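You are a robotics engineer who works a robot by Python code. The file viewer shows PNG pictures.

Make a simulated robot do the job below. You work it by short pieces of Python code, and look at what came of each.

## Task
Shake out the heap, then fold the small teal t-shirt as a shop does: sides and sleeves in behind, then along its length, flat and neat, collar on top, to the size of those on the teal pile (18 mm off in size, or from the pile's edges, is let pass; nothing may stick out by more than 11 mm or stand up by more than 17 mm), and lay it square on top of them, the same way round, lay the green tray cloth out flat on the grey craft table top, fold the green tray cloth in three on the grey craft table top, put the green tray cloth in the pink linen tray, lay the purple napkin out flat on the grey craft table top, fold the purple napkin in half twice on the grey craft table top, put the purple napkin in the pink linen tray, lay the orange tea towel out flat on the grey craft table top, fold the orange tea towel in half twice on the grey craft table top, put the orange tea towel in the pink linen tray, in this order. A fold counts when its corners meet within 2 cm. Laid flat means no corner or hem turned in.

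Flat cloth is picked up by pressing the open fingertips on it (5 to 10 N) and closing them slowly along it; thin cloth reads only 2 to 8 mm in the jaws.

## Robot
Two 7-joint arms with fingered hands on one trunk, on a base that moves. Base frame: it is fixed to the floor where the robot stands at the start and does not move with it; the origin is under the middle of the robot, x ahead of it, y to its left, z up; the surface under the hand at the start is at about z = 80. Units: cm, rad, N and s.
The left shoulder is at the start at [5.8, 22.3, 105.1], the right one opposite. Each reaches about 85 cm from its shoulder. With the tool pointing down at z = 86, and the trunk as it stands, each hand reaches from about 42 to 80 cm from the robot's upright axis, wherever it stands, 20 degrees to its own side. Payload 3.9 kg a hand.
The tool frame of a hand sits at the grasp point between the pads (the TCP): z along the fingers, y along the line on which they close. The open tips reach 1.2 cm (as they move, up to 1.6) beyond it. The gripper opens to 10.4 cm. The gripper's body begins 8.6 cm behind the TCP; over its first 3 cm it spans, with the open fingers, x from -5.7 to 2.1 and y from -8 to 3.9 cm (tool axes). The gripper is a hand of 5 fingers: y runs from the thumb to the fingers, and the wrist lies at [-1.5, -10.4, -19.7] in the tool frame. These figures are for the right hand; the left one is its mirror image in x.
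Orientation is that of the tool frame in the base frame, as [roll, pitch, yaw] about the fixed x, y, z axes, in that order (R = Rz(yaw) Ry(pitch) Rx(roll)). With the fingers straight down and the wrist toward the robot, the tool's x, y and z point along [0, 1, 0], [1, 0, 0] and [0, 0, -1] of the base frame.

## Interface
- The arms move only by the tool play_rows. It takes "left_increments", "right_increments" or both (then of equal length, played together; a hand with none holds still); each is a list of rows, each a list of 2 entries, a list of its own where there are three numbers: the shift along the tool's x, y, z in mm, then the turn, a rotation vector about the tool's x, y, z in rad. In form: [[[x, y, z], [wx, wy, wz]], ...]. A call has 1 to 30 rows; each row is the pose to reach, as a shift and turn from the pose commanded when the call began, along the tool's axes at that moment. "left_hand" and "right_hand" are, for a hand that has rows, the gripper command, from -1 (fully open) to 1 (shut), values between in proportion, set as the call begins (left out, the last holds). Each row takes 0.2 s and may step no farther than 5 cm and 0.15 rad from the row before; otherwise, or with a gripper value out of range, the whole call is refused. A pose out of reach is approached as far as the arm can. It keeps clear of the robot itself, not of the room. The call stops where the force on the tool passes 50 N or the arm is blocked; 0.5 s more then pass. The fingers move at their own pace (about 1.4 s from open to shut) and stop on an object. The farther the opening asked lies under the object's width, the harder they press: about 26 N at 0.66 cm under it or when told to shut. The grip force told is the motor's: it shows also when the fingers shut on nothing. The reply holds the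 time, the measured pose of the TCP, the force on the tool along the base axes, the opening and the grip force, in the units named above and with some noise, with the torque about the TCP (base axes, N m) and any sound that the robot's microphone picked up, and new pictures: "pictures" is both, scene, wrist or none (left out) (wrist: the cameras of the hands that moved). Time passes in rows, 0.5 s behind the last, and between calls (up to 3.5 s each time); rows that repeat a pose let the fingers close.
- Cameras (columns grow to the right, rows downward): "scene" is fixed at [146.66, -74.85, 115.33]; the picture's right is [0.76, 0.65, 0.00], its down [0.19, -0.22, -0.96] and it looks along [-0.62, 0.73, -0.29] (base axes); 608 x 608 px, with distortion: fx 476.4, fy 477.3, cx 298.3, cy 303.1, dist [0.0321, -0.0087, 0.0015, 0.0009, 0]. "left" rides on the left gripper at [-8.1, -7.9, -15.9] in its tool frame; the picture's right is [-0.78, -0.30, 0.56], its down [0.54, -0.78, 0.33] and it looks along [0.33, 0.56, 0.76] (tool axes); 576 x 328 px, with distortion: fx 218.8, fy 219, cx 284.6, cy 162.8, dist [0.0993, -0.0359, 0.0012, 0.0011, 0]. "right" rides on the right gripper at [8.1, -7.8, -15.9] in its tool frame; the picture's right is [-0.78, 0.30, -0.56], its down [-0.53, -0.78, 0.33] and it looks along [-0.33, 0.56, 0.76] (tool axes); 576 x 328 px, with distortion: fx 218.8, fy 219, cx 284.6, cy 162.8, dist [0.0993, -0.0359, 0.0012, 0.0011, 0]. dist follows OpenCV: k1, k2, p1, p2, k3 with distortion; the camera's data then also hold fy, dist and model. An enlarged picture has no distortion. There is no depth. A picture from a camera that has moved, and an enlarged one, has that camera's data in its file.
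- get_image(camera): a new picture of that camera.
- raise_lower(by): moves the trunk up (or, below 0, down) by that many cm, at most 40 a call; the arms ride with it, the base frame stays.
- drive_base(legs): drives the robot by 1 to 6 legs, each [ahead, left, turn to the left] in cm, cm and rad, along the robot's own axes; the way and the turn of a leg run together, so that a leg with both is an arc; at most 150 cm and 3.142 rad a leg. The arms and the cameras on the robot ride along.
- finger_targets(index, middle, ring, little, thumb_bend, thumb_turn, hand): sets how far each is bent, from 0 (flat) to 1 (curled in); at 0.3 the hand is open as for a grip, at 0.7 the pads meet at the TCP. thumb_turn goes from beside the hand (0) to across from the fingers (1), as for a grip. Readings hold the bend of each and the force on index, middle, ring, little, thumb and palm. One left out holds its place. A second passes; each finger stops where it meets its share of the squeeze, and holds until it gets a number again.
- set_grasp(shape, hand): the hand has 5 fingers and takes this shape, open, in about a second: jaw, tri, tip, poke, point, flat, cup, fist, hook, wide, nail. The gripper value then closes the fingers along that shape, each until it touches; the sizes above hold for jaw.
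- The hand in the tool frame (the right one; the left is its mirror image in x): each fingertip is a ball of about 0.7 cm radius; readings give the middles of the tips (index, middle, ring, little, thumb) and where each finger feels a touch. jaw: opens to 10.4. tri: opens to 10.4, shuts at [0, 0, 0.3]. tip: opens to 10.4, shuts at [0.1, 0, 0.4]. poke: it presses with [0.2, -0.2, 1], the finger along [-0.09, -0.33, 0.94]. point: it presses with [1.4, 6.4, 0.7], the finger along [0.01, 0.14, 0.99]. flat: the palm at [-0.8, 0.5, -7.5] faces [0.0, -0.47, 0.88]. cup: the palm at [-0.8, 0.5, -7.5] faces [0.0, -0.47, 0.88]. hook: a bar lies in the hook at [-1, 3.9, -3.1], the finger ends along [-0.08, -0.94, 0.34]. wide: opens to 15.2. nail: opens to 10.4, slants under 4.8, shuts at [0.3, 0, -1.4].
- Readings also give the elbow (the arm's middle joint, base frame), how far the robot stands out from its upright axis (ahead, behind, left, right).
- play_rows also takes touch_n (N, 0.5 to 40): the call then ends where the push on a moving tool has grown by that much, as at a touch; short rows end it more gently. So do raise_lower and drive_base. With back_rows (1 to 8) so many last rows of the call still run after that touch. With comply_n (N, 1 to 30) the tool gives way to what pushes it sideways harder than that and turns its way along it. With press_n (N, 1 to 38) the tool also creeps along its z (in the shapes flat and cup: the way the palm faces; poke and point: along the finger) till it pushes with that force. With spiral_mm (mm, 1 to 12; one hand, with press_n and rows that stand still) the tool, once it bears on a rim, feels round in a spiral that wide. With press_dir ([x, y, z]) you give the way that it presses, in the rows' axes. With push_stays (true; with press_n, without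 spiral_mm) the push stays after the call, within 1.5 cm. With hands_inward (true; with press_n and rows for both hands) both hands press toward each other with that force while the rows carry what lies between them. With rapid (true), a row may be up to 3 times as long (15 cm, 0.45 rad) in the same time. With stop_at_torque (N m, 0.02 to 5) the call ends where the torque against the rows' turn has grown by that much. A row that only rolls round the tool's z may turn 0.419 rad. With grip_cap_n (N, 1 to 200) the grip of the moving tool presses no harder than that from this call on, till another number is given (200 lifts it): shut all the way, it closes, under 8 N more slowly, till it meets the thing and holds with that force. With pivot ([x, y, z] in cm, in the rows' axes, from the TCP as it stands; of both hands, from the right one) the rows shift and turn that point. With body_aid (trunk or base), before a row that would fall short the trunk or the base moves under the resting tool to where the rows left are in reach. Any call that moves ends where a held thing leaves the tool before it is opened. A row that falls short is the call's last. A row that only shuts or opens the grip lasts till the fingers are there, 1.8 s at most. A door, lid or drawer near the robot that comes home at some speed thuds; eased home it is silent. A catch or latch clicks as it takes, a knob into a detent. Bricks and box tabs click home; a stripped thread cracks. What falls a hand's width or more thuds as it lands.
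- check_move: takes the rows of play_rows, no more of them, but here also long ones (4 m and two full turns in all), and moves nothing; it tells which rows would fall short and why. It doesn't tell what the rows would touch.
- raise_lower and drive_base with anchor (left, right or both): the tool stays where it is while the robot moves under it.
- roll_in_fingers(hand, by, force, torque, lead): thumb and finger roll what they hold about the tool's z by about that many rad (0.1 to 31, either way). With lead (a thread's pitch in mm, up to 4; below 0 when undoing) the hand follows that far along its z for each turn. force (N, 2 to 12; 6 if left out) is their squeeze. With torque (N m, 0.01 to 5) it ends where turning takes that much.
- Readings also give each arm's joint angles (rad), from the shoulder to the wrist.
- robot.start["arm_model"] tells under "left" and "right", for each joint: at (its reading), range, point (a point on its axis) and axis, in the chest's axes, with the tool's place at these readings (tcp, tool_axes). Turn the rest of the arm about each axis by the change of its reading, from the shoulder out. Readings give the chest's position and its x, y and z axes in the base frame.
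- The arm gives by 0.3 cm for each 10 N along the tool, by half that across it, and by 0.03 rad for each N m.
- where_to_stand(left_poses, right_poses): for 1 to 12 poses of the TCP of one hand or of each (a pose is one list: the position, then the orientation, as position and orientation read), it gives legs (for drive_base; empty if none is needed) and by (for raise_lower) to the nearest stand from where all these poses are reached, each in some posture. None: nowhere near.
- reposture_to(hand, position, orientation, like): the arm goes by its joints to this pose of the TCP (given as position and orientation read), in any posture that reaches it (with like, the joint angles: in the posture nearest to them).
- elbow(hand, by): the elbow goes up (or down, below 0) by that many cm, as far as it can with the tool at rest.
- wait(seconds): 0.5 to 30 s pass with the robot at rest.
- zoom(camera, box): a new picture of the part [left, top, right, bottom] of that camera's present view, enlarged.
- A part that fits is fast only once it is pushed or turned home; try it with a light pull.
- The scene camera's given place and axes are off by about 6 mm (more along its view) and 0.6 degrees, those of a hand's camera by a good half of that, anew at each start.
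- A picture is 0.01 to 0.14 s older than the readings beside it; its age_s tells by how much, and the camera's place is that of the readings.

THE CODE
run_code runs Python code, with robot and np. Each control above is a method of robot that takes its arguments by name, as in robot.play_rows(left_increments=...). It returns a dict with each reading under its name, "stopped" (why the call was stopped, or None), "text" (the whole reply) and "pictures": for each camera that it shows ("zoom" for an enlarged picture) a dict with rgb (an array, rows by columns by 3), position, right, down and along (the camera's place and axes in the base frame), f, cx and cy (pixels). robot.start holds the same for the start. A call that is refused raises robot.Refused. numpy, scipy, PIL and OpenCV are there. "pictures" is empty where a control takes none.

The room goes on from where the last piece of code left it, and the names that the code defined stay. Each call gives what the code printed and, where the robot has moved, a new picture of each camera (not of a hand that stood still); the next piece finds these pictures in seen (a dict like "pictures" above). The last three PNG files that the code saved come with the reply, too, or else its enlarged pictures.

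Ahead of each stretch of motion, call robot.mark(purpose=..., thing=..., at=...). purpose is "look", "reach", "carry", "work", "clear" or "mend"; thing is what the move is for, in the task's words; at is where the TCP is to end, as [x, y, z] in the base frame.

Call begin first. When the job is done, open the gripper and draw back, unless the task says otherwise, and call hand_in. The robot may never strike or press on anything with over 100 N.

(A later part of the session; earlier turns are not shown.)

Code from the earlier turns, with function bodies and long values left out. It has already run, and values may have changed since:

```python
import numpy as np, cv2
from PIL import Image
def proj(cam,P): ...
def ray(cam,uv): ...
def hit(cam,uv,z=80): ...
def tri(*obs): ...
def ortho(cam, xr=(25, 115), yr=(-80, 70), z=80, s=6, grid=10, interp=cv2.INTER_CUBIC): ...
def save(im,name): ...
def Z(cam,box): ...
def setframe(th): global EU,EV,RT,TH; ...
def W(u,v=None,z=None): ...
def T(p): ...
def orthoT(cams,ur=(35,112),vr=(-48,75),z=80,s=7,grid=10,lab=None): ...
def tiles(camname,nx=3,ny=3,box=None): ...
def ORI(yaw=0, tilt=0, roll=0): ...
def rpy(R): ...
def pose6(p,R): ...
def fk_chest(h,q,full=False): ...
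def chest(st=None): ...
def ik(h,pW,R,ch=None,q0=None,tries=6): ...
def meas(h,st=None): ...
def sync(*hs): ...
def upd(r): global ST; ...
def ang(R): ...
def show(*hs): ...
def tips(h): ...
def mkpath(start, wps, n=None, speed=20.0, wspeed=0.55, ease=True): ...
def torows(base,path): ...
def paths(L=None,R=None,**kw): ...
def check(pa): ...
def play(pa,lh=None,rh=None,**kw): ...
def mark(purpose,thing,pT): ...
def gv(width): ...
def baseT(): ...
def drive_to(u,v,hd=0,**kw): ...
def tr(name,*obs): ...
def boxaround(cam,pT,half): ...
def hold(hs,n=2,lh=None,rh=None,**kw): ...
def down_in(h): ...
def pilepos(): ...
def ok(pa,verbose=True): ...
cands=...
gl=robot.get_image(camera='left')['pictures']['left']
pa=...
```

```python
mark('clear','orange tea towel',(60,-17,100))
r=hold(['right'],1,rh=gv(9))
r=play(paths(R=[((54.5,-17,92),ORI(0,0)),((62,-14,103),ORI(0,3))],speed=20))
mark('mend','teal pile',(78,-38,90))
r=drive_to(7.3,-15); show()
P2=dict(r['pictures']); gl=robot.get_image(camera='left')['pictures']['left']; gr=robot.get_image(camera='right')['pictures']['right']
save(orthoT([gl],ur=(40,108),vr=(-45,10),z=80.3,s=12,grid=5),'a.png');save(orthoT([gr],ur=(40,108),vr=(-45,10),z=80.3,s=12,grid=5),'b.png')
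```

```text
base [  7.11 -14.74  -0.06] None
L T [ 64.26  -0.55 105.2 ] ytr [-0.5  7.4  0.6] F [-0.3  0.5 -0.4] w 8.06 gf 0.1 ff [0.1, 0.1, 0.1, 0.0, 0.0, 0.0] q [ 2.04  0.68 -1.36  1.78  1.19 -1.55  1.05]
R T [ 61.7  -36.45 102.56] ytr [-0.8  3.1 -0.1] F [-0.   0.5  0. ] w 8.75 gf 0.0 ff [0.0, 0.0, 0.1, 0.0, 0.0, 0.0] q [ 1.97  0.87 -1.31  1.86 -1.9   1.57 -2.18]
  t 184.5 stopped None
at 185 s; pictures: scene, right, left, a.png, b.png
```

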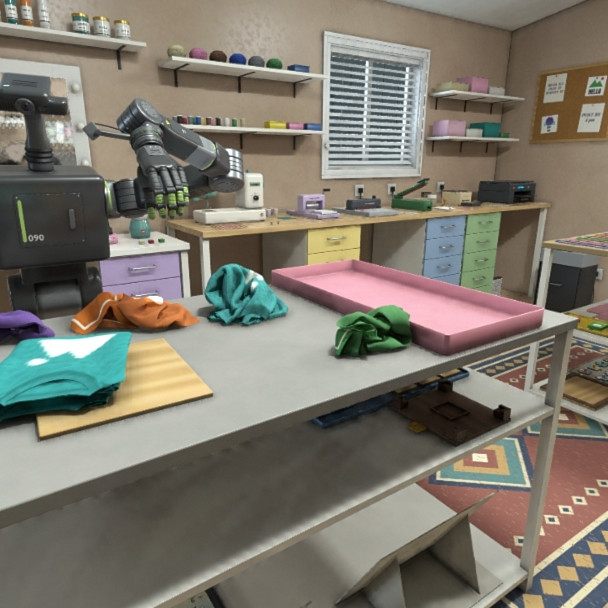

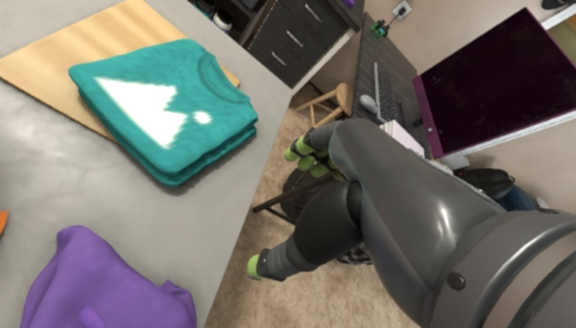

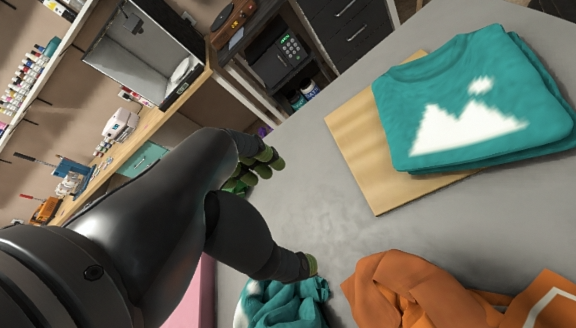

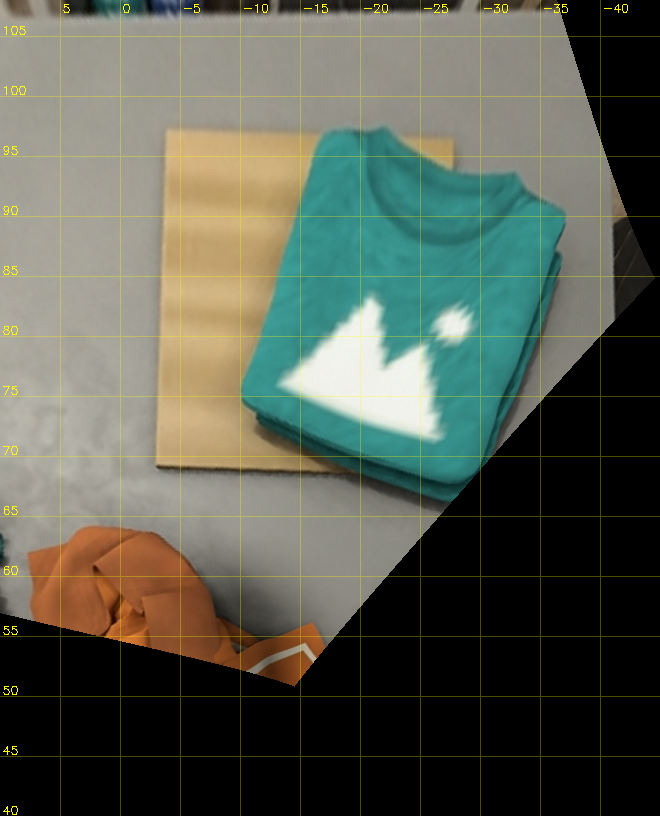

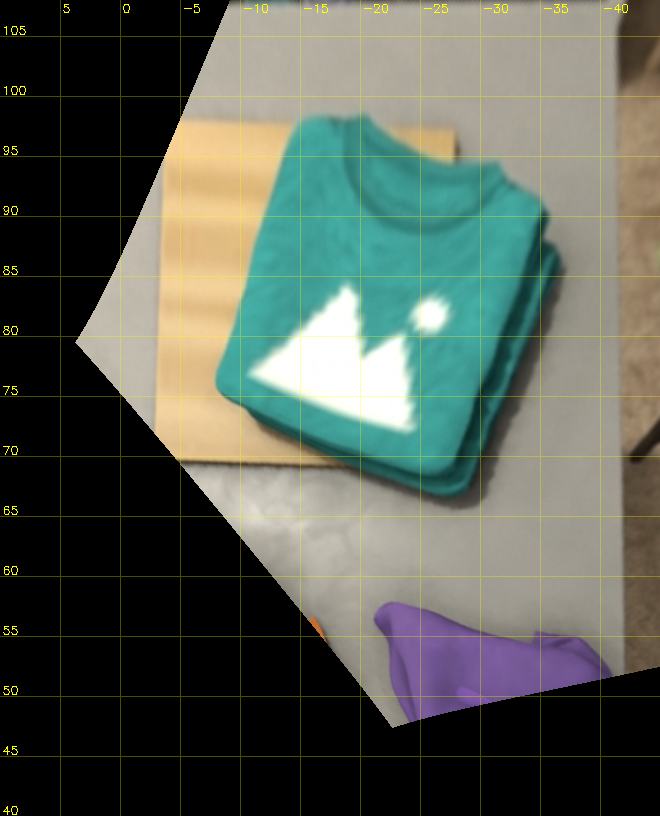

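```python
zr=Z('right',[55,25,275,200]); zl=Z('left',[360,10,576,190])
def side(*ims): 
    h=max(i.shape[0] for i in ims); return np.concatenate([np.pad(i,((0,h-i.shape[0]),(0,4),(0,0))) for i in ims],1)
save(side(orthoT([gl,zl],ur=(62,98),vr=(-40,-4),z=84.2,s=16,grid=2),orthoT([gr,zr],ur=(62,98),vr=(-40,-4),z=84.2,s=16,grid=2)),'a.png')
save(side(orthoT([gl,zl],ur=(62,98),vr=(-40,-4),z=81.7,s=16,grid=2),orthoT([gr,zr],ur=(62,98),vr=(-40,-4),z=81.7,s=16,grid=2)),'b.png')
```

```text
at 185 s; pictures: a.png, b.png
```

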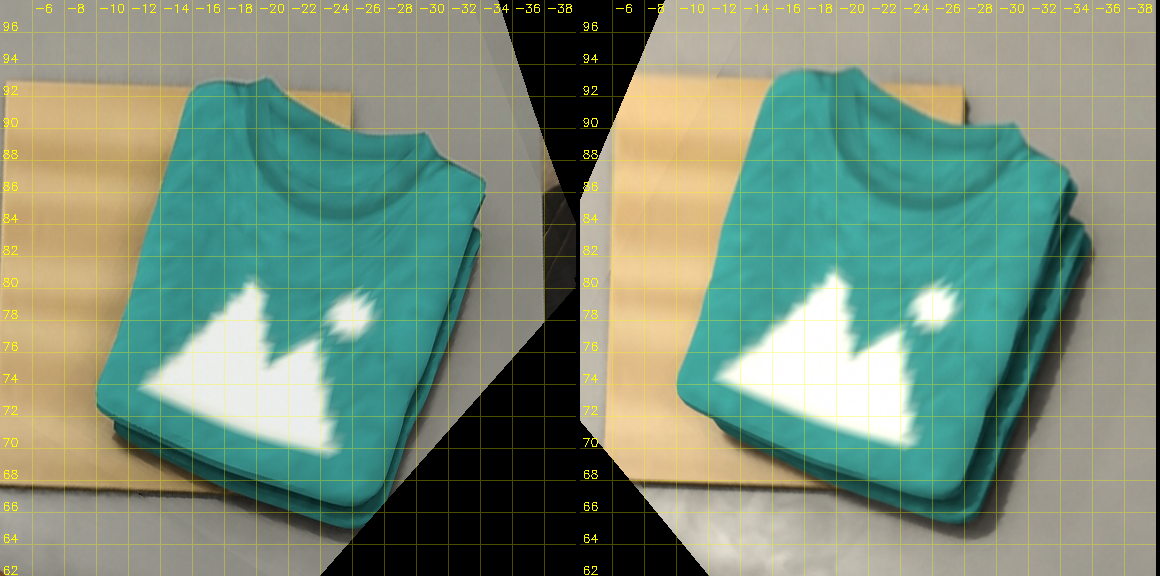

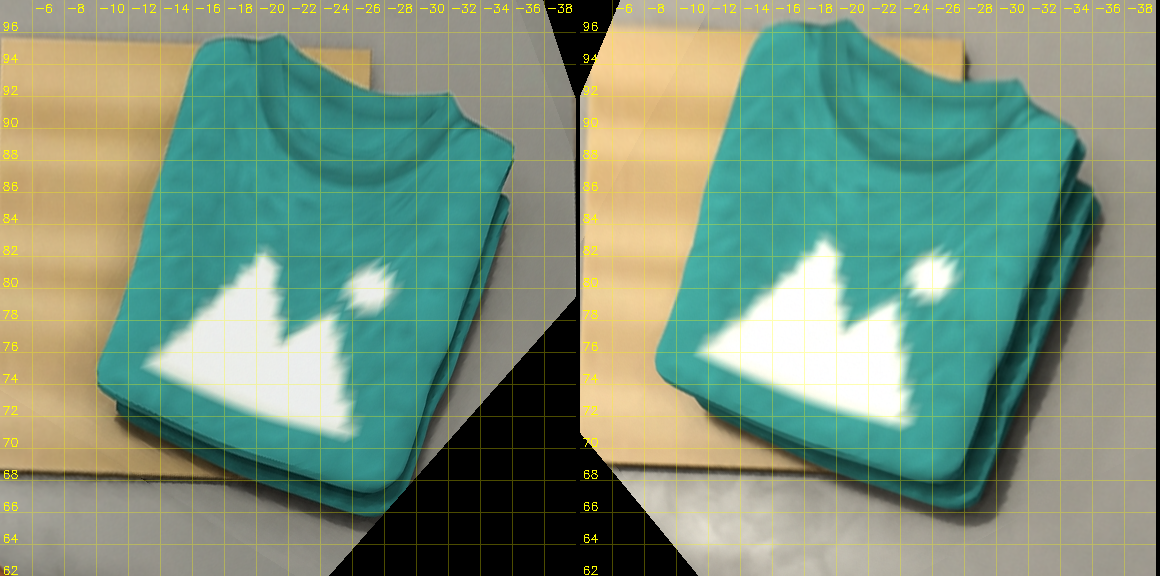

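```python
def pilepose(c,rot,off,z):  # point at 'off' cm to the left of centre c, pile turned by rot deg
    a=np.radians(rot); return (c[0]-off*np.sin(a),c[1]+off*np.cos(a),z)
c0=np.array([79.0,-23.2]); c1=np.array([82.2,-16.0])
Rl=ORI(1.4,6,-15); 
def Rr(rot): return ORI(rot-2.9,0,10)
mark('mend','teal pile',pilepose(c1,-1.5,-10.6,82.1))
pa=paths(L=[((76,-2,96),ORI(1,6,-10)),((81.5,-4,89),Rl),((82.3,-5.4,84.3),Rl)],
         R=[(pilepose(c0-[2,0],-20,-13,92),Rr(-18)),(pilepose(c0,-20,-12.3,86),Rr(-20)),(pilepose(c0,-20,-11.6,82.1),Rr(-20))],speed=15)
if ok(pa):
    r=play(pa,lh=-1,rh=-1); show(); print(tips('left'),tips('right'))
    pa=paths(R=[(pilepose(c0+(c1-c0)*s,-20+18.5*s,-10.6,82.1),Rr(-20+18.5*s)) for s in (0,.25,.5,.75,1)],speed=4,wspeed=0.2)
    ok(pa)
```

```text
OK
L T [82.17 -5.51 84.3 ] ytr [  1.6   6.  -15.1] F [-0.3 -0.3 -0.2] w 9.78 gf 0.3 ff [0.0, 0.0, 0.0, 0.0, 0.0, 0.1] q [ 1.61  0.38 -1.4   1.04  1.06 -0.89  0.87]
R T [ 75.3  -34.13  82.05] ytr [-22.8   0.1   9.7] F [ 0.1 -1.2  0.3] w 9.61 gf 0.1 ff [0.6, 0.0, 0.0, 0.1, 0.0, 0.1] q [ 1.61  0.61 -1.46  1.41 -2.26  1.23 -1.79]
  t 187.4 stopped None
[[88.02 -6.05 84.8 ]
 [88.04 -4.42 84.28]
 [88.06 -2.7  84.19]
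 [87.64 -0.71 85.6 ]
 [76.33 -5.77 83.5 ]] [[ 80.98 -35.94  81.78]
 [ 80.28 -37.33  81.55]
 [ 79.72 -38.87  81.67]
 [ 78.53 -40.24  83.08]
 [ 69.79 -31.84  81.91]]
OK
at 188 s; pictures: scene, right, left
```

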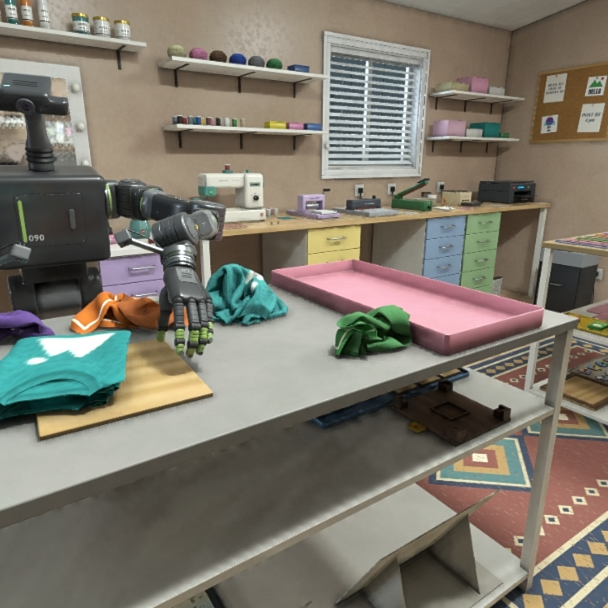

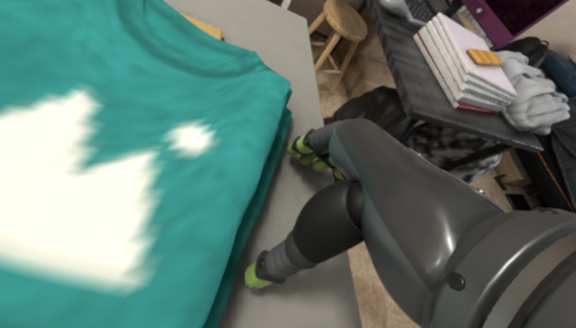

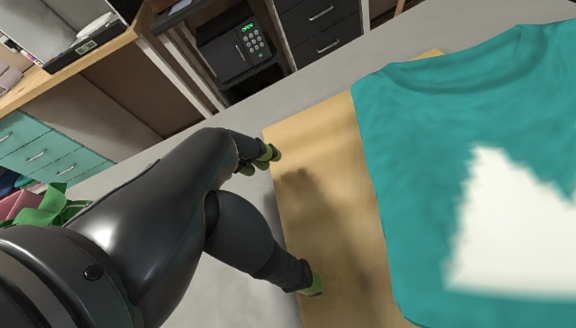

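```python
pa=paths(L=[((82.3,-5.0,83.6),Rl)],R=[(pilepose(c0+(c1-c0)*s,-20+18.5*s,-11.2,82.1),Rr(-20+18.5*s)) for s in (.25,.5,.75,1)],speed=4,wspeed=0.2)
r=play(pa,touch_n=5); show()
gl=robot.get_image(camera='left')['pictures']['left']; gr=robot.get_image(camera='right')['pictures']['right']
save(side(orthoT([gl],ur=(64,100),vr=(-34,2),z=84.2,s=16,grid=2),orthoT([gr],ur=(64,100),vr=(-34,2),z=84.2,s=16,grid=2)),'a.png')
b=Z('scene',[20,310,230,450]); save(b['rgb'],'b.png')
```

```text
L T [82.3  -5.08 83.57] ytr [  1.9   5.9 -15. ] F [-0.8  1.3  0.1] w 9.52 gf 0.0 ff [1.9, 0.0, 0.0, 0.0, 0.0, 0.0] q [ 1.6   0.38 -1.4   1.03  1.05 -0.88  0.87]
R T [ 82.26 -27.18  82.2 ] ytr [-4.6 -0.  10.1] F [-0.2 -0.8  0.5] w 9.38 gf 0.1 ff [1.6, 0.0, 0.0, 0.0, 0.2, 0.0] q [ 1.62  0.32 -1.42  0.9  -2.04  0.99 -2.34]
  t 194.7 stopped None
at 196 s; pictures: scene, right, left, a.png, b.png
```

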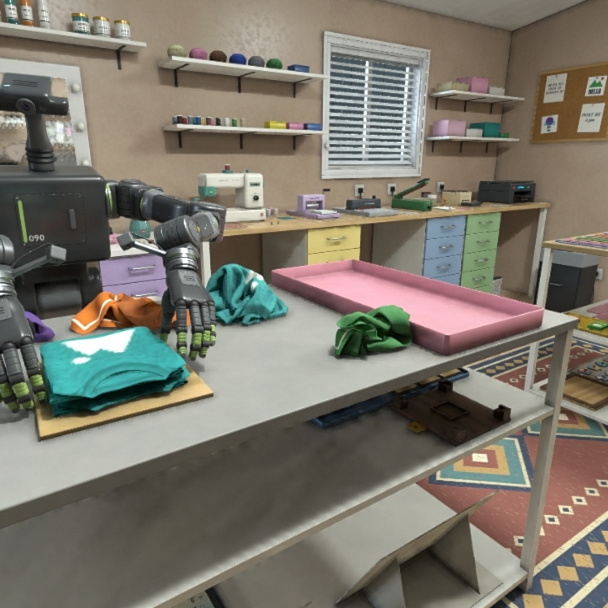

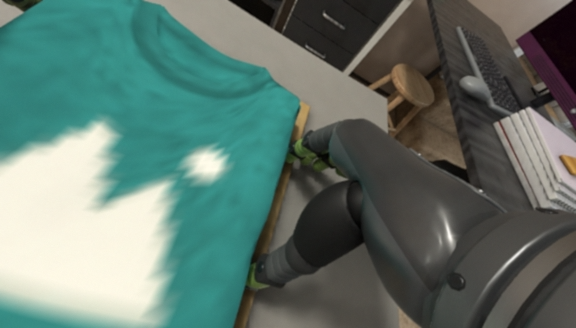

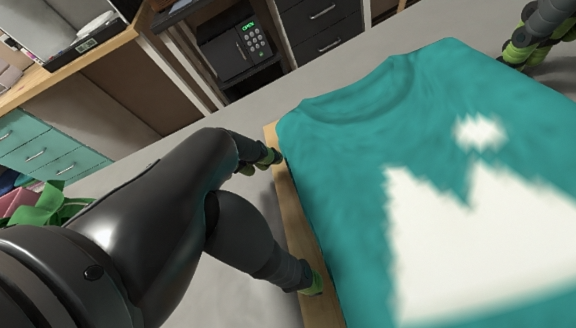

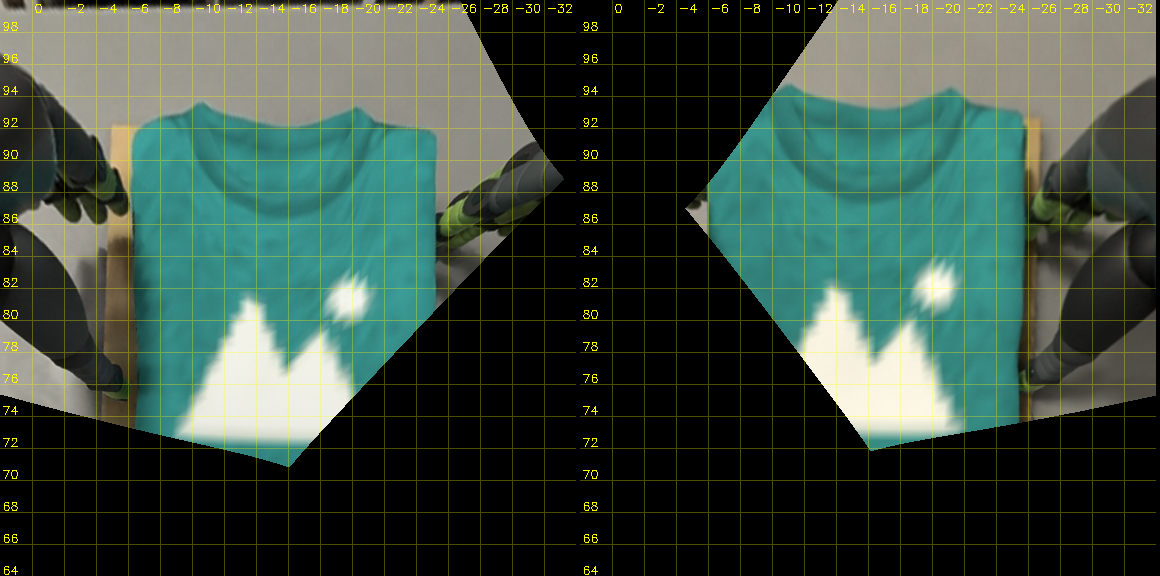

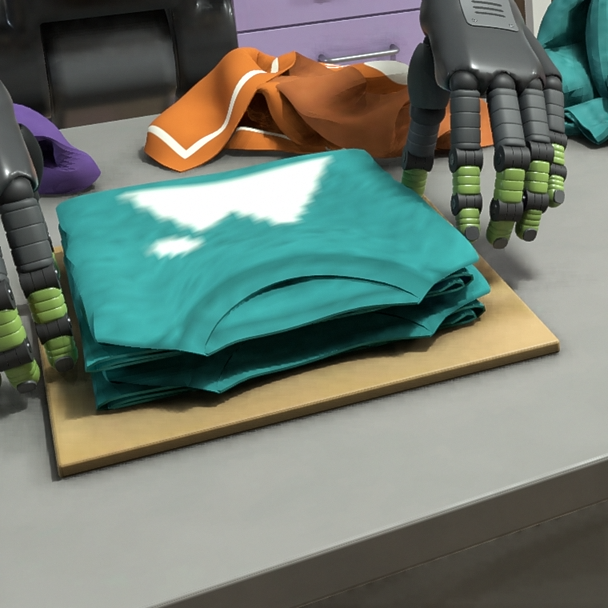

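```python
PILE_A=[gl,gr]
mark('clear','teal pile',(70,-24,98))
pa=paths(L=[((82.2,-3.5,85),Rl),((80,-2,93),ORI(0,6,-8)),((66,4,106),ORI(0,6))],
         R=[((82,-28.8,83.5),Rr(-1.5)),((80,-29,93),ORI(-3,0,6)),((66,-21,99),ORI(0,0)),((55,-15.5,93),ORI(0,0))],speed=18)
if ok(pa): r=play(pa,rh=gv(7)); show()
gl=robot.get_image(camera='left')['pictures']['left']; gr=robot.get_image(camera='right')['pictures']['right']
zr=Z('right',[120,150,360,328]); zs=Z('scene',[50,280,210,350])
save(orthoT([gr,zr],ur=(40,70),vr=(-30,5),z=81,s=20,grid=2),'a.png'); save(zs['rgb'],'b.png')
```

```text
OK
L T [ 66.01   3.89 106.05] ytr [-0.1  5.9 -0.5] F [1.  0.4 0.5] w 9.67 gf 0.1 ff [0.0, 0.1, 0.1, 0.0, 0.0, 0.0] q [ 2.04  0.74 -1.33  1.69  1.24 -1.53  0.91]
R T [ 55.13 -15.07  93.06] ytr [-0.  -0.  -0.1] F [-1.   0.4  0.7] w 6.96 gf 0.1 ff [0.0, 0.0, 0.0, 0.0, 0.1, 0.1] q [ 1.9   0.35 -1.45  1.96 -2.02  1.69 -1.59]
  t 199.9 stopped None
at 200 s; pictures: scene, right, left, a.png, b.png
```

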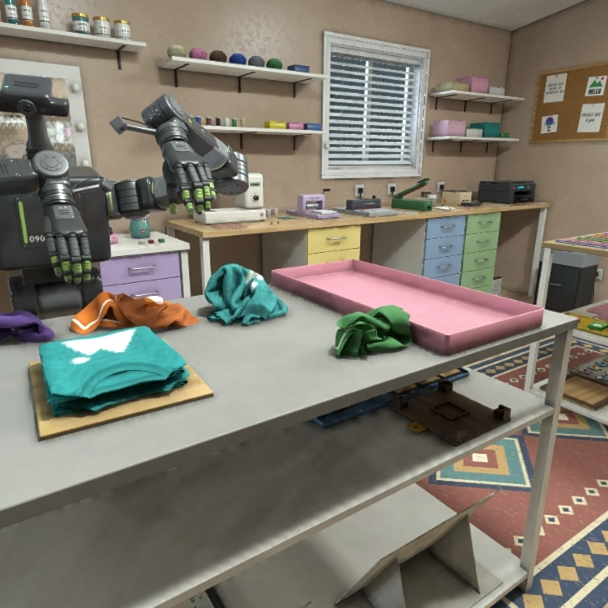

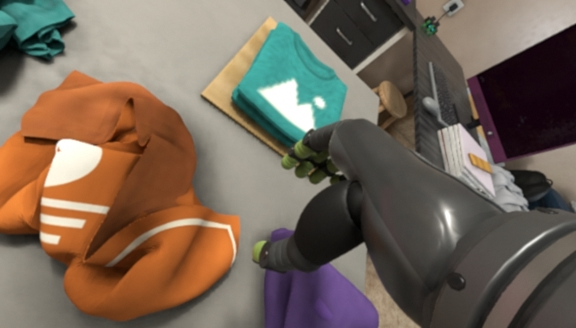

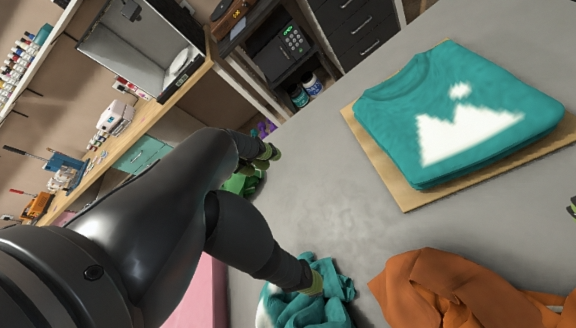

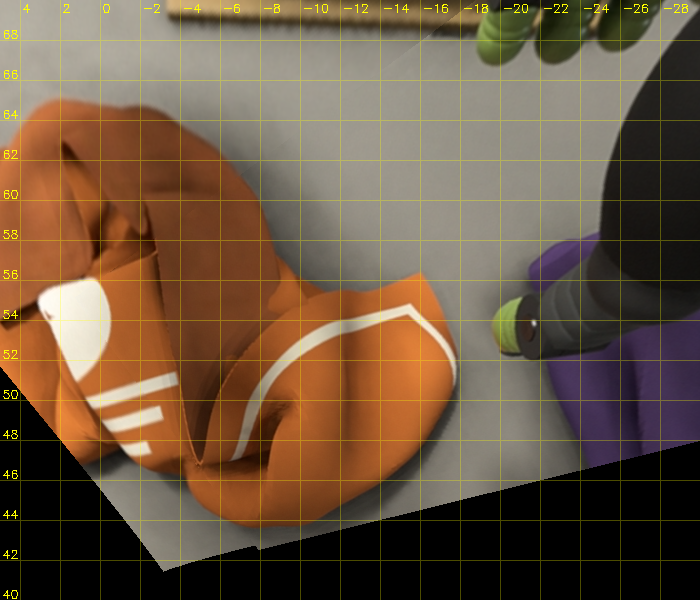

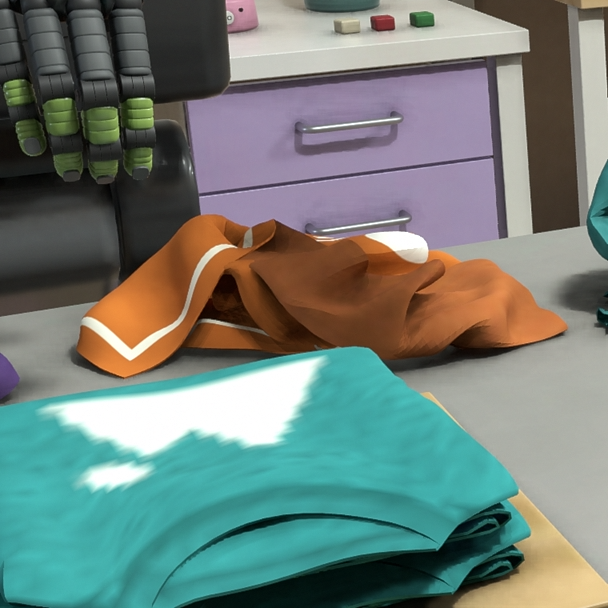

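```python
mark('reach','orange tea towel',(54.5,-15.2,81))
r=play(paths(R=[((54.5,-15.0,82.0),ORI(0,0))],speed=14))
r=hold(['right'],3,press_n=5); show('right'); print(tips('right'))
r=hold(['right'],1,rh=1,press_n=5); show('right'); print(tips('right'))
a=Z('right',[200,150,340,270])
```

```text
R T [ 54.84 -15.14  81.48] ytr [-0.  -0.  -0.1] F [-0.3  0.1 -1. ] w 6.96 gf 0.1 ff [0.0, 0.0, 0.1, 0.1, 0.1, 0.0] q [ 1.71  0.35 -1.64  2.   -2.28  1.57 -1.47]
  t 203.1 stopped None
[[ 59.   -14.54  81.12]
 [ 59.09 -16.23  81.11]
 [ 59.09 -17.87  81.52]
 [ 59.32 -19.45  82.79]
 [ 50.52 -15.15  81.17]]
R T [ 54.8  -15.05  81.42] ytr [-0.   0.  -0.1] F [-0.3  1.   7.4] w 0.02 gf 25.9 ff [0.0, 0.1, 0.0, 0.0, 0.0, 0.0] q [ 1.71  0.35 -1.64  1.99 -2.28  1.57 -1.47]
  t 206.2 stopped None
[[ 54.91 -14.39  81.12]
 [ 55.21 -16.13  80.95]
 [ 54.76 -17.68  81.48]
 [ 55.02 -19.36  82.68]
 [ 53.61 -15.07  81.  ]]
at 206 s; pictures: scene, right, 237_zoom.png
```

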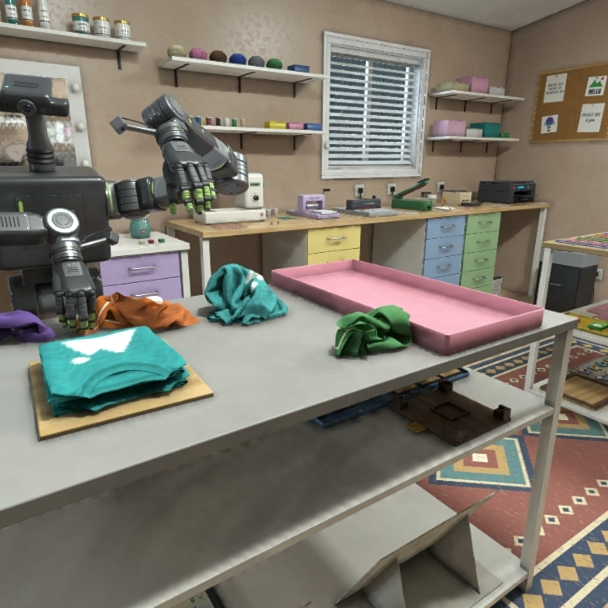

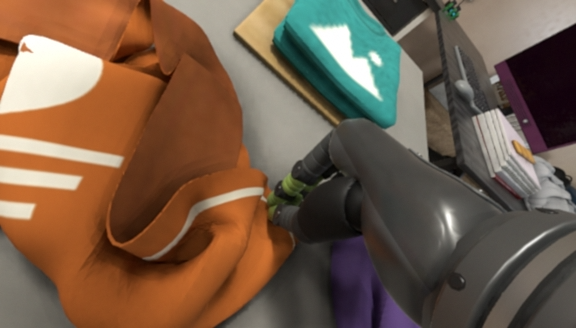

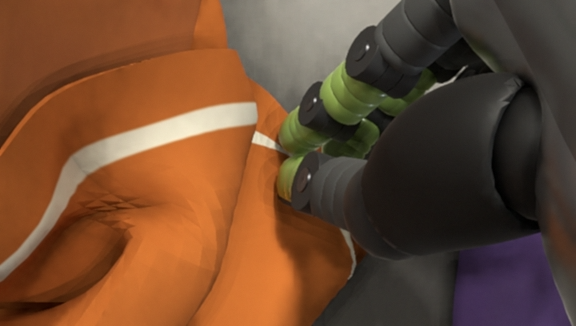

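```python
mark('carry','orange tea towel',(88,-35.5,84))
pa=paths(R=[((55,-14,92),ORI(0,3)),((56,-10,104),ORI(0,14))],speed=18)
if ok(pa): r=play(pa); show('right')
```

```text
OK
  off right [-0.08  0.29 -0.55] 0.003
R T [ 55.92  -9.71 103.45] ytr [ 0.2 14.  -0.1] F [ 0.7 -0.3 -0.7] w 0.02 gf 25.9 ff [0.0, 0.0, 0.1, 0.0, 0.0, 0.0] q [ 2.12  0.18 -1.45  1.86 -2.05  1.72 -1.54]
  t 208.9 stopped None
at 209 s; pictures: scene, right
```

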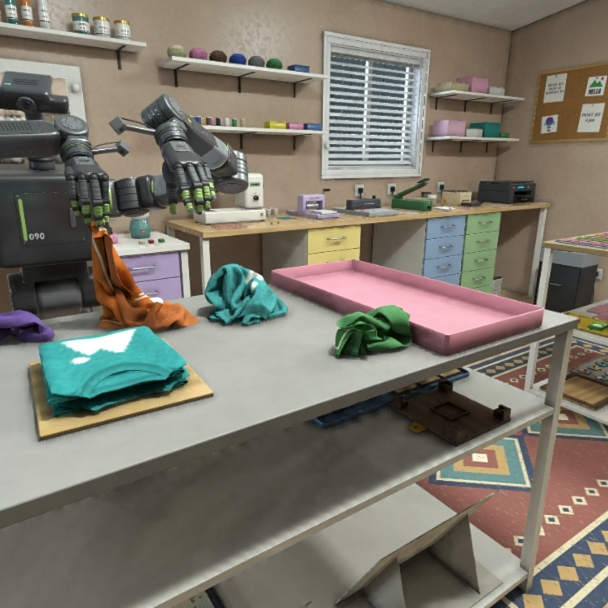

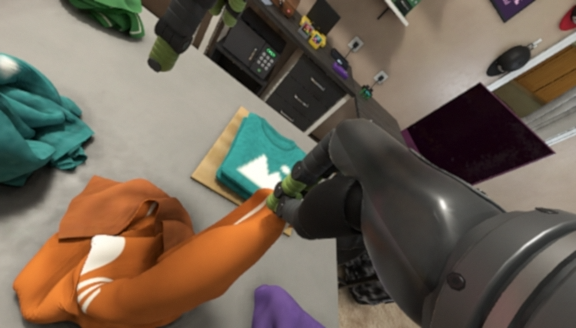

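```python
pa=paths(R=[((59,-12,125),ORI(-3,38)),((63,-22,141),ORI(-5,54)),((66,-34,141),ORI(-8,56))],speed=20)
if ok(pa): r=play(pa); show('right')
gl=robot.get_image(camera='left')['pictures']['left']; save(gl['rgb'],'a.png')
```

```text
OK
R T [ 66.02 -34.36 141.28] ytr [-7.8 56.  -0.3] F [ 0.5 -0.3 -0.5] w 0.02 gf 25.8 ff [0.0, 0.0, 0.1, 0.0, 0.0, 0.0] q [ 2.54  0.59 -1.4   1.45 -2.32  1.32 -2.2 ]
  t 215.0 stopped None
at 215 s; pictures: scene, right, a.png
```

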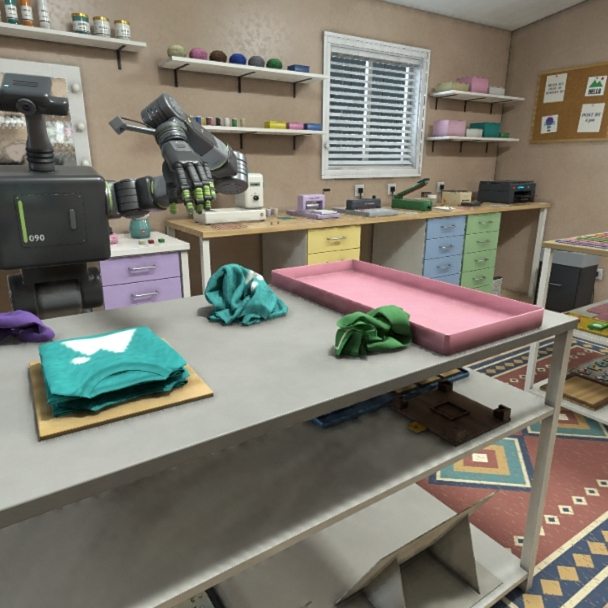

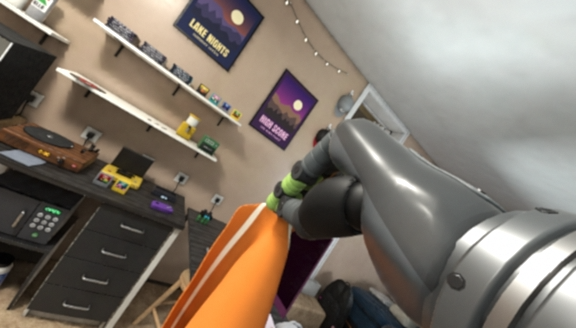

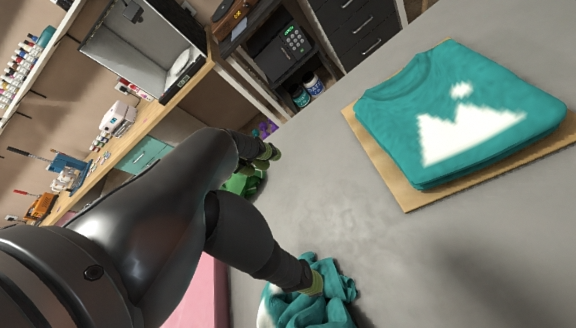

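```python
pa=paths(R=[((66.5,-35,131),ORI(-6,48)),((73,-36,114),ORI(-4,34)),((83,-36.5,97),ORI(-2,27)),((90,-36,85),ORI(0,26))],speed=16)
if ok(pa): r=play(pa); show('right')
gl=robot.get_image(camera='left')['pictures']['left']; save(gl['rgb'],'a.png')
```

```text
OK
R T [ 90.19 -36.42  84.95] ytr [ 0.1 26.2 -0.2] F [ 0.6 -0.5 -0.3] w 0.02 gf 25.7 ff [0.0, 0.0, 0.1, 0.0, 0.0, 0.0] q [ 1.66  0.4  -1.65  0.84 -2.38  0.53 -2.18]
  t 224.3 stopped None
at 224 s; pictures: scene, right, a.png
```

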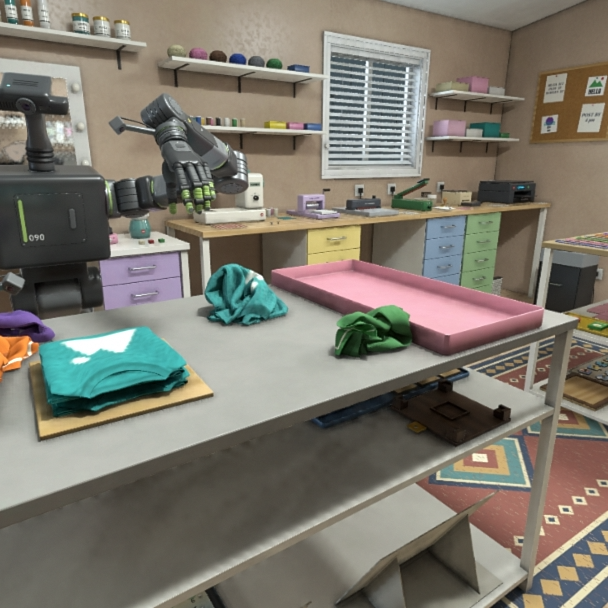

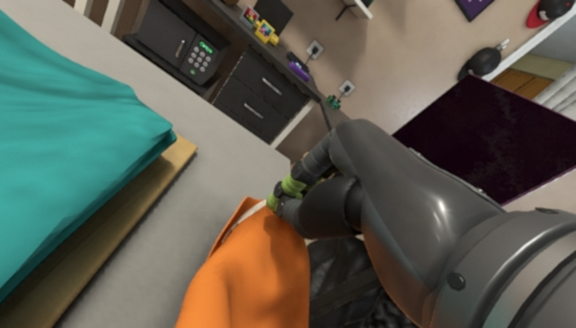

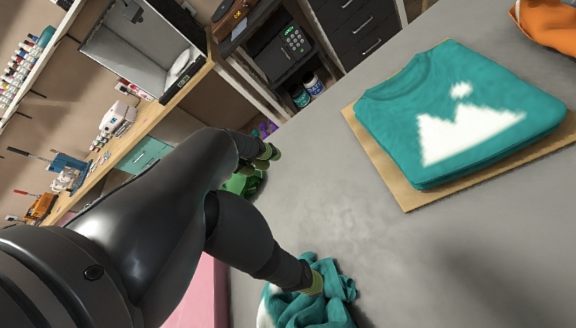

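```python
gr=robot.get_image(camera='right')['pictures']['right']; zl=Z('left',[470,0,576,70]); zs=Z('scene',[0,295,90,385])
save(side(orthoT([gl,zl],ur=(50,100),vr=(-50,-15),z=81,s=12,grid=5),orthoT([gr],ur=(50,100),vr=(-50,-15),z=81,s=12,grid=5)),'a.png'); save(zl['rgb'],'b.png'); save(zs['rgb'],'c.png')
```

```text
at 227 s; pictures: a.png, b.png, c.png
```

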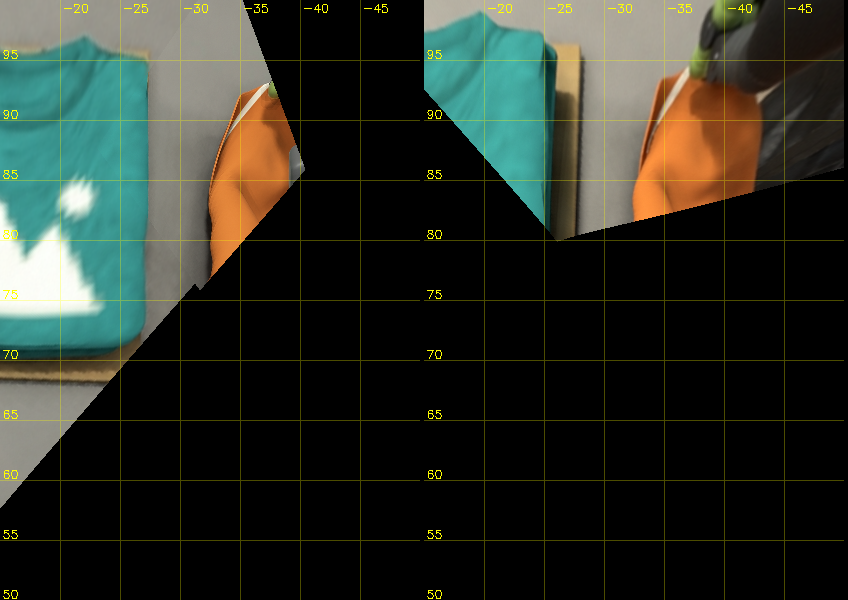

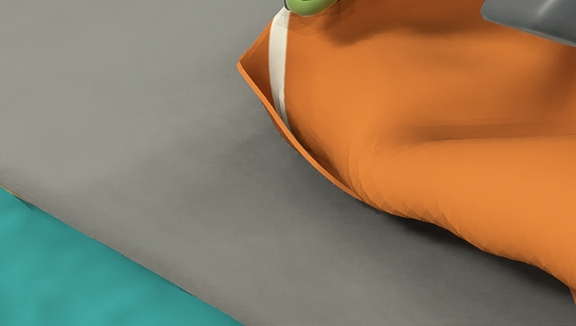

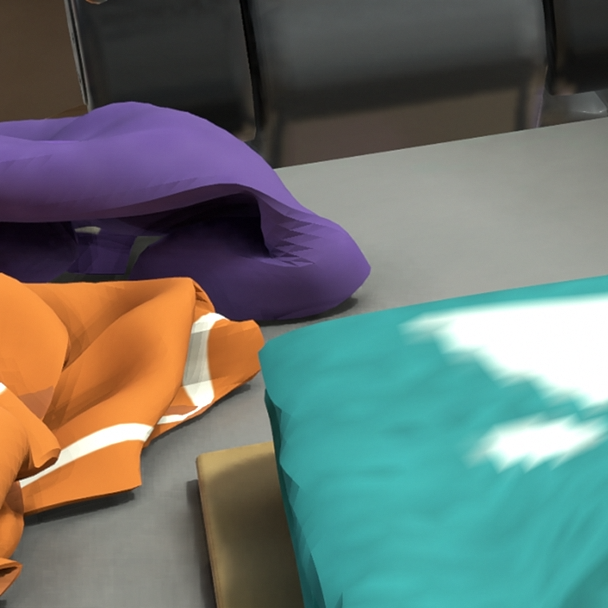

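```python
r=play(paths(R=[((90.3,-34.8,83.5),ORI(0,24))],speed=8))
mark('clear','orange tea towel',(62,-33,105))
r=hold(['right'],1,rh=gv(6))
pa=paths(R=[((87,-35,92),ORI(0,22)),((72,-35,102),ORI(0,8)),((60,-35,104),ORI(0,2))],speed=22)
if ok(pa): r=play(pa,rh=gv(8))
gr=robot.get_image(camera='right')['pictures']['right']; save(orthoT([gr],ur=(45,108),vr=(-50,0),z=81,s=10,grid=5),'a.png')
mark('reach','teal t-shirt heap',(60,15,90))
r=drive_to(7,17); show()
```

```text
OK
base [ 7.2  16.33 -0.23] None
L T [ 65.97  34.95 105.94] ytr [-0.1  6.1 -0. ] F [0.8 1.  0.4] w 9.67 gf 0.1 ff [0.1, 0.1, 0.0, 0.1, 0.1, 0.0] q [ 2.04  0.74 -1.33  1.69  1.23 -1.53  0.91]
R T [ 59.85  -3.96 104.08] ytr [-0.3  1.9 -0.1] F [-0.8 -0.4  0.7] w 8.16 gf 0.1 ff [0.1, 0.0, 0.0, 0.0, 0.0, 0.0] q [ 2.21  0.87 -1.54  1.89 -1.74  1.49 -2.12]
  t 236.5 stopped None
at 237 s; pictures: scene, right, left, a.png
```

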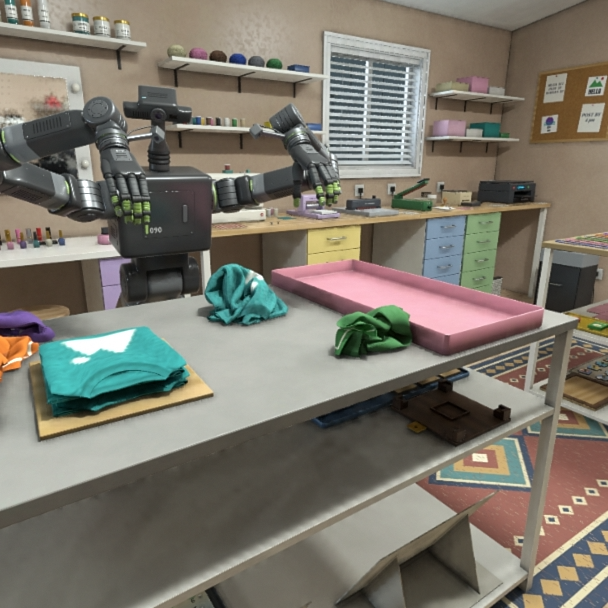

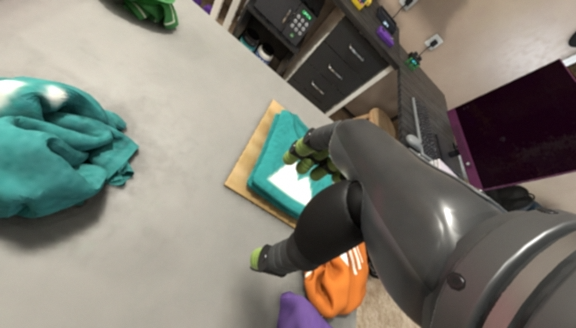

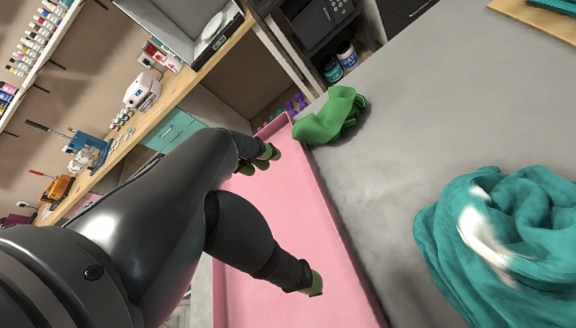

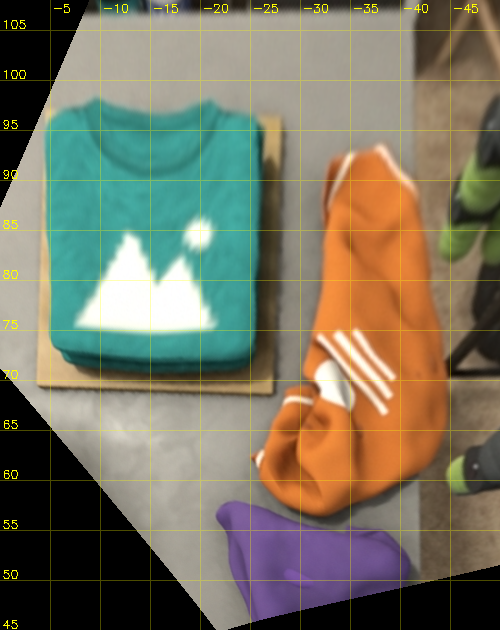

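```python
P3=dict(seen)
zr=Z('right',[20,80,160,200]); zl=Z('left',[400,155,576,280]); zs=Z('scene',[200,255,295,335])
```

```text
at 239 s; pictures: 260_zoom.png, 261_zoom.png, 262_zoom.png
```

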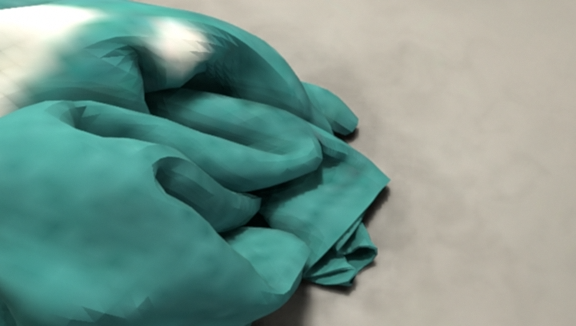

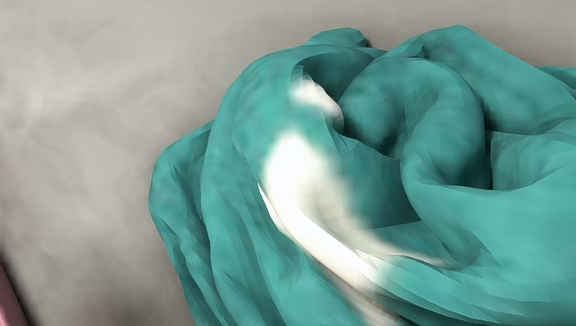

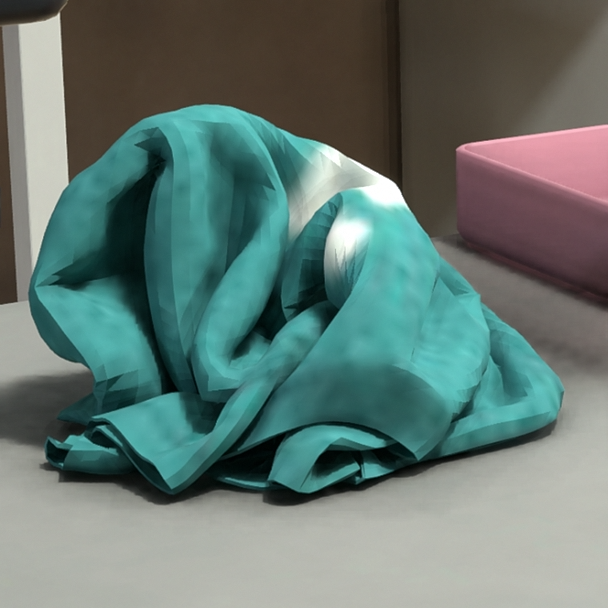

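```python
def enh(im,g=0.65):
    return (255*(im/255.)**g).astype(np.uint8)
z1=Z('scene',[203,292,253,332]); z2=Z('scene',[232,290,290,332]); z3=Z('right',[85,100,150,195])
save(enh(z1['rgb']),'a.png'); save(enh(z2['rgb']),'b.png'); save(enh(z3['rgb']),'c.png')
```

```text
at 241 s; pictures: a.png, b.png, c.png
```

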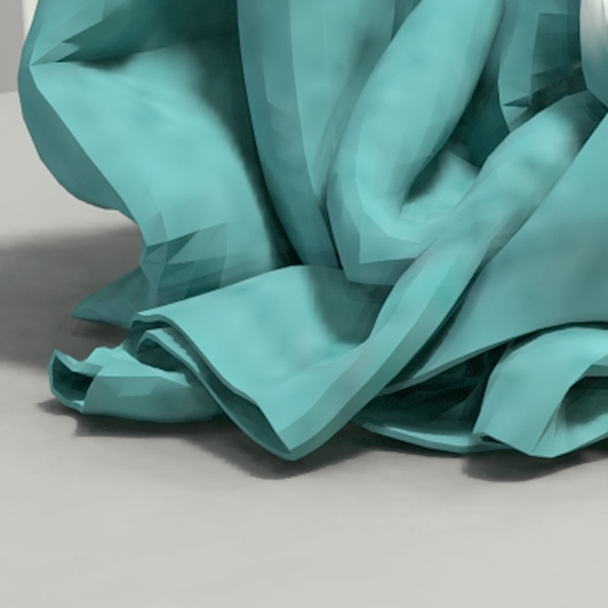

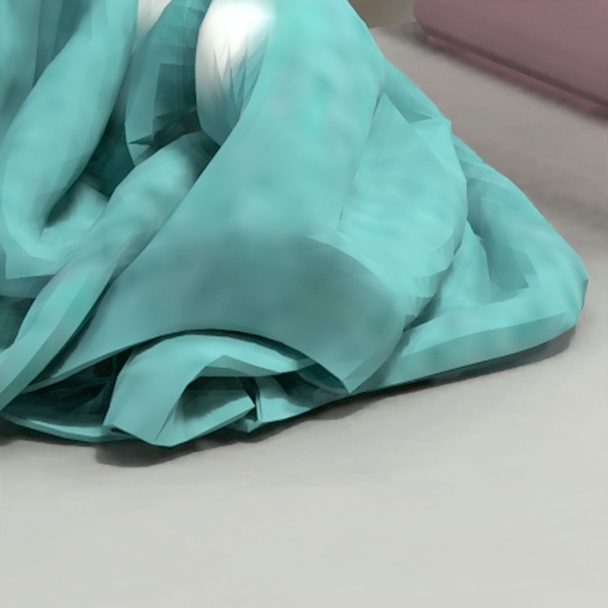

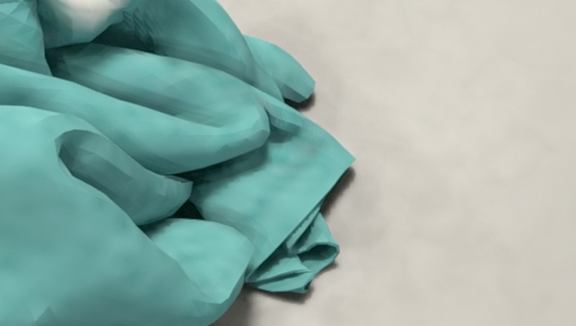

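```python
import os,json
fs=sorted(os.listdir('.')); print(len(fs),fs[:12],fs[-25:])
im=Image.open([f for f in fs if 'right' in f and f[0].isdigit()][-1]); print(im.info)
```

```text
13 ['.link', '.mark', '.new', '.shown', 'a.png', 'b.png', 'c.png', 'now.json', 'o_left.png', 'o_right.png', 'o_scene.png', 'pics'] ['.link', '.mark', '.new', '.shown', 'a.png', 'b.png', 'c.png', 'now.json', 'o_left.png', 'o_right.png', 'o_scene.png', 'pics', 'printed.txt']
Traceback (most recent call last):
  File "code66", line 4, in <module>
    im=Image.open([f for f in fs if 'right' in f and f[0].isdigit()][-1]); print(im.info)
                  ~~~~~~~~~~~~~~~~~~~~~~~~~~~~~~~~~~~~~~~~~~~~~~~~~~^^^^
IndexError: list index out of range
at 241 s; pictures: none, as the robot has not moved
```

```python
fs=sorted(os.listdir('pics')); print(len(fs),fs[-55:])
im=Image.open('pics/'+[f for f in fs if 'right' in f][-1]); print(im.info)
```

```text
514 ['238_left.png', '238_right.json', '238_right.png', '238_scene.json', '238_scene.png', '241_left.json', '241_left.png', '241_right.json', '241_right.png', '241_scene.json', '241_scene.png', '244_left.json', '244_left.png', '245_left.json', '245_left.png', '245_right.json', '245_right.png', '245_scene.json', '245_scene.png', '248_left.json', '248_left.png', '249_left.json', '249_left.png', '249_right.json', '249_right.png', '249_scene.json', '249_scene.png', '250_right.json', '250_right.png', '251_zoom.json', '251_zoom.png', '252_zoom.json', '252_zoom.png', '257_right.json', '257_right.png', '258_scene.json', '258_scene.png', '259_left.json', '259_left.png', '259_right.json', '259_right.png', '259_scene.json', '259_scene.png', '260_zoom.json', '260_zoom.png', '261_zoom.json', '261_zoom.png', '262_zoom.json', '262_zoom.png', '263_zoom.json', '263_zoom.png',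 '264_zoom.json', '264_zoom.png', '265_zoom.json', '265_zoom.png']
{}
at 241 s; pictures: none, as the robot has not moved
```

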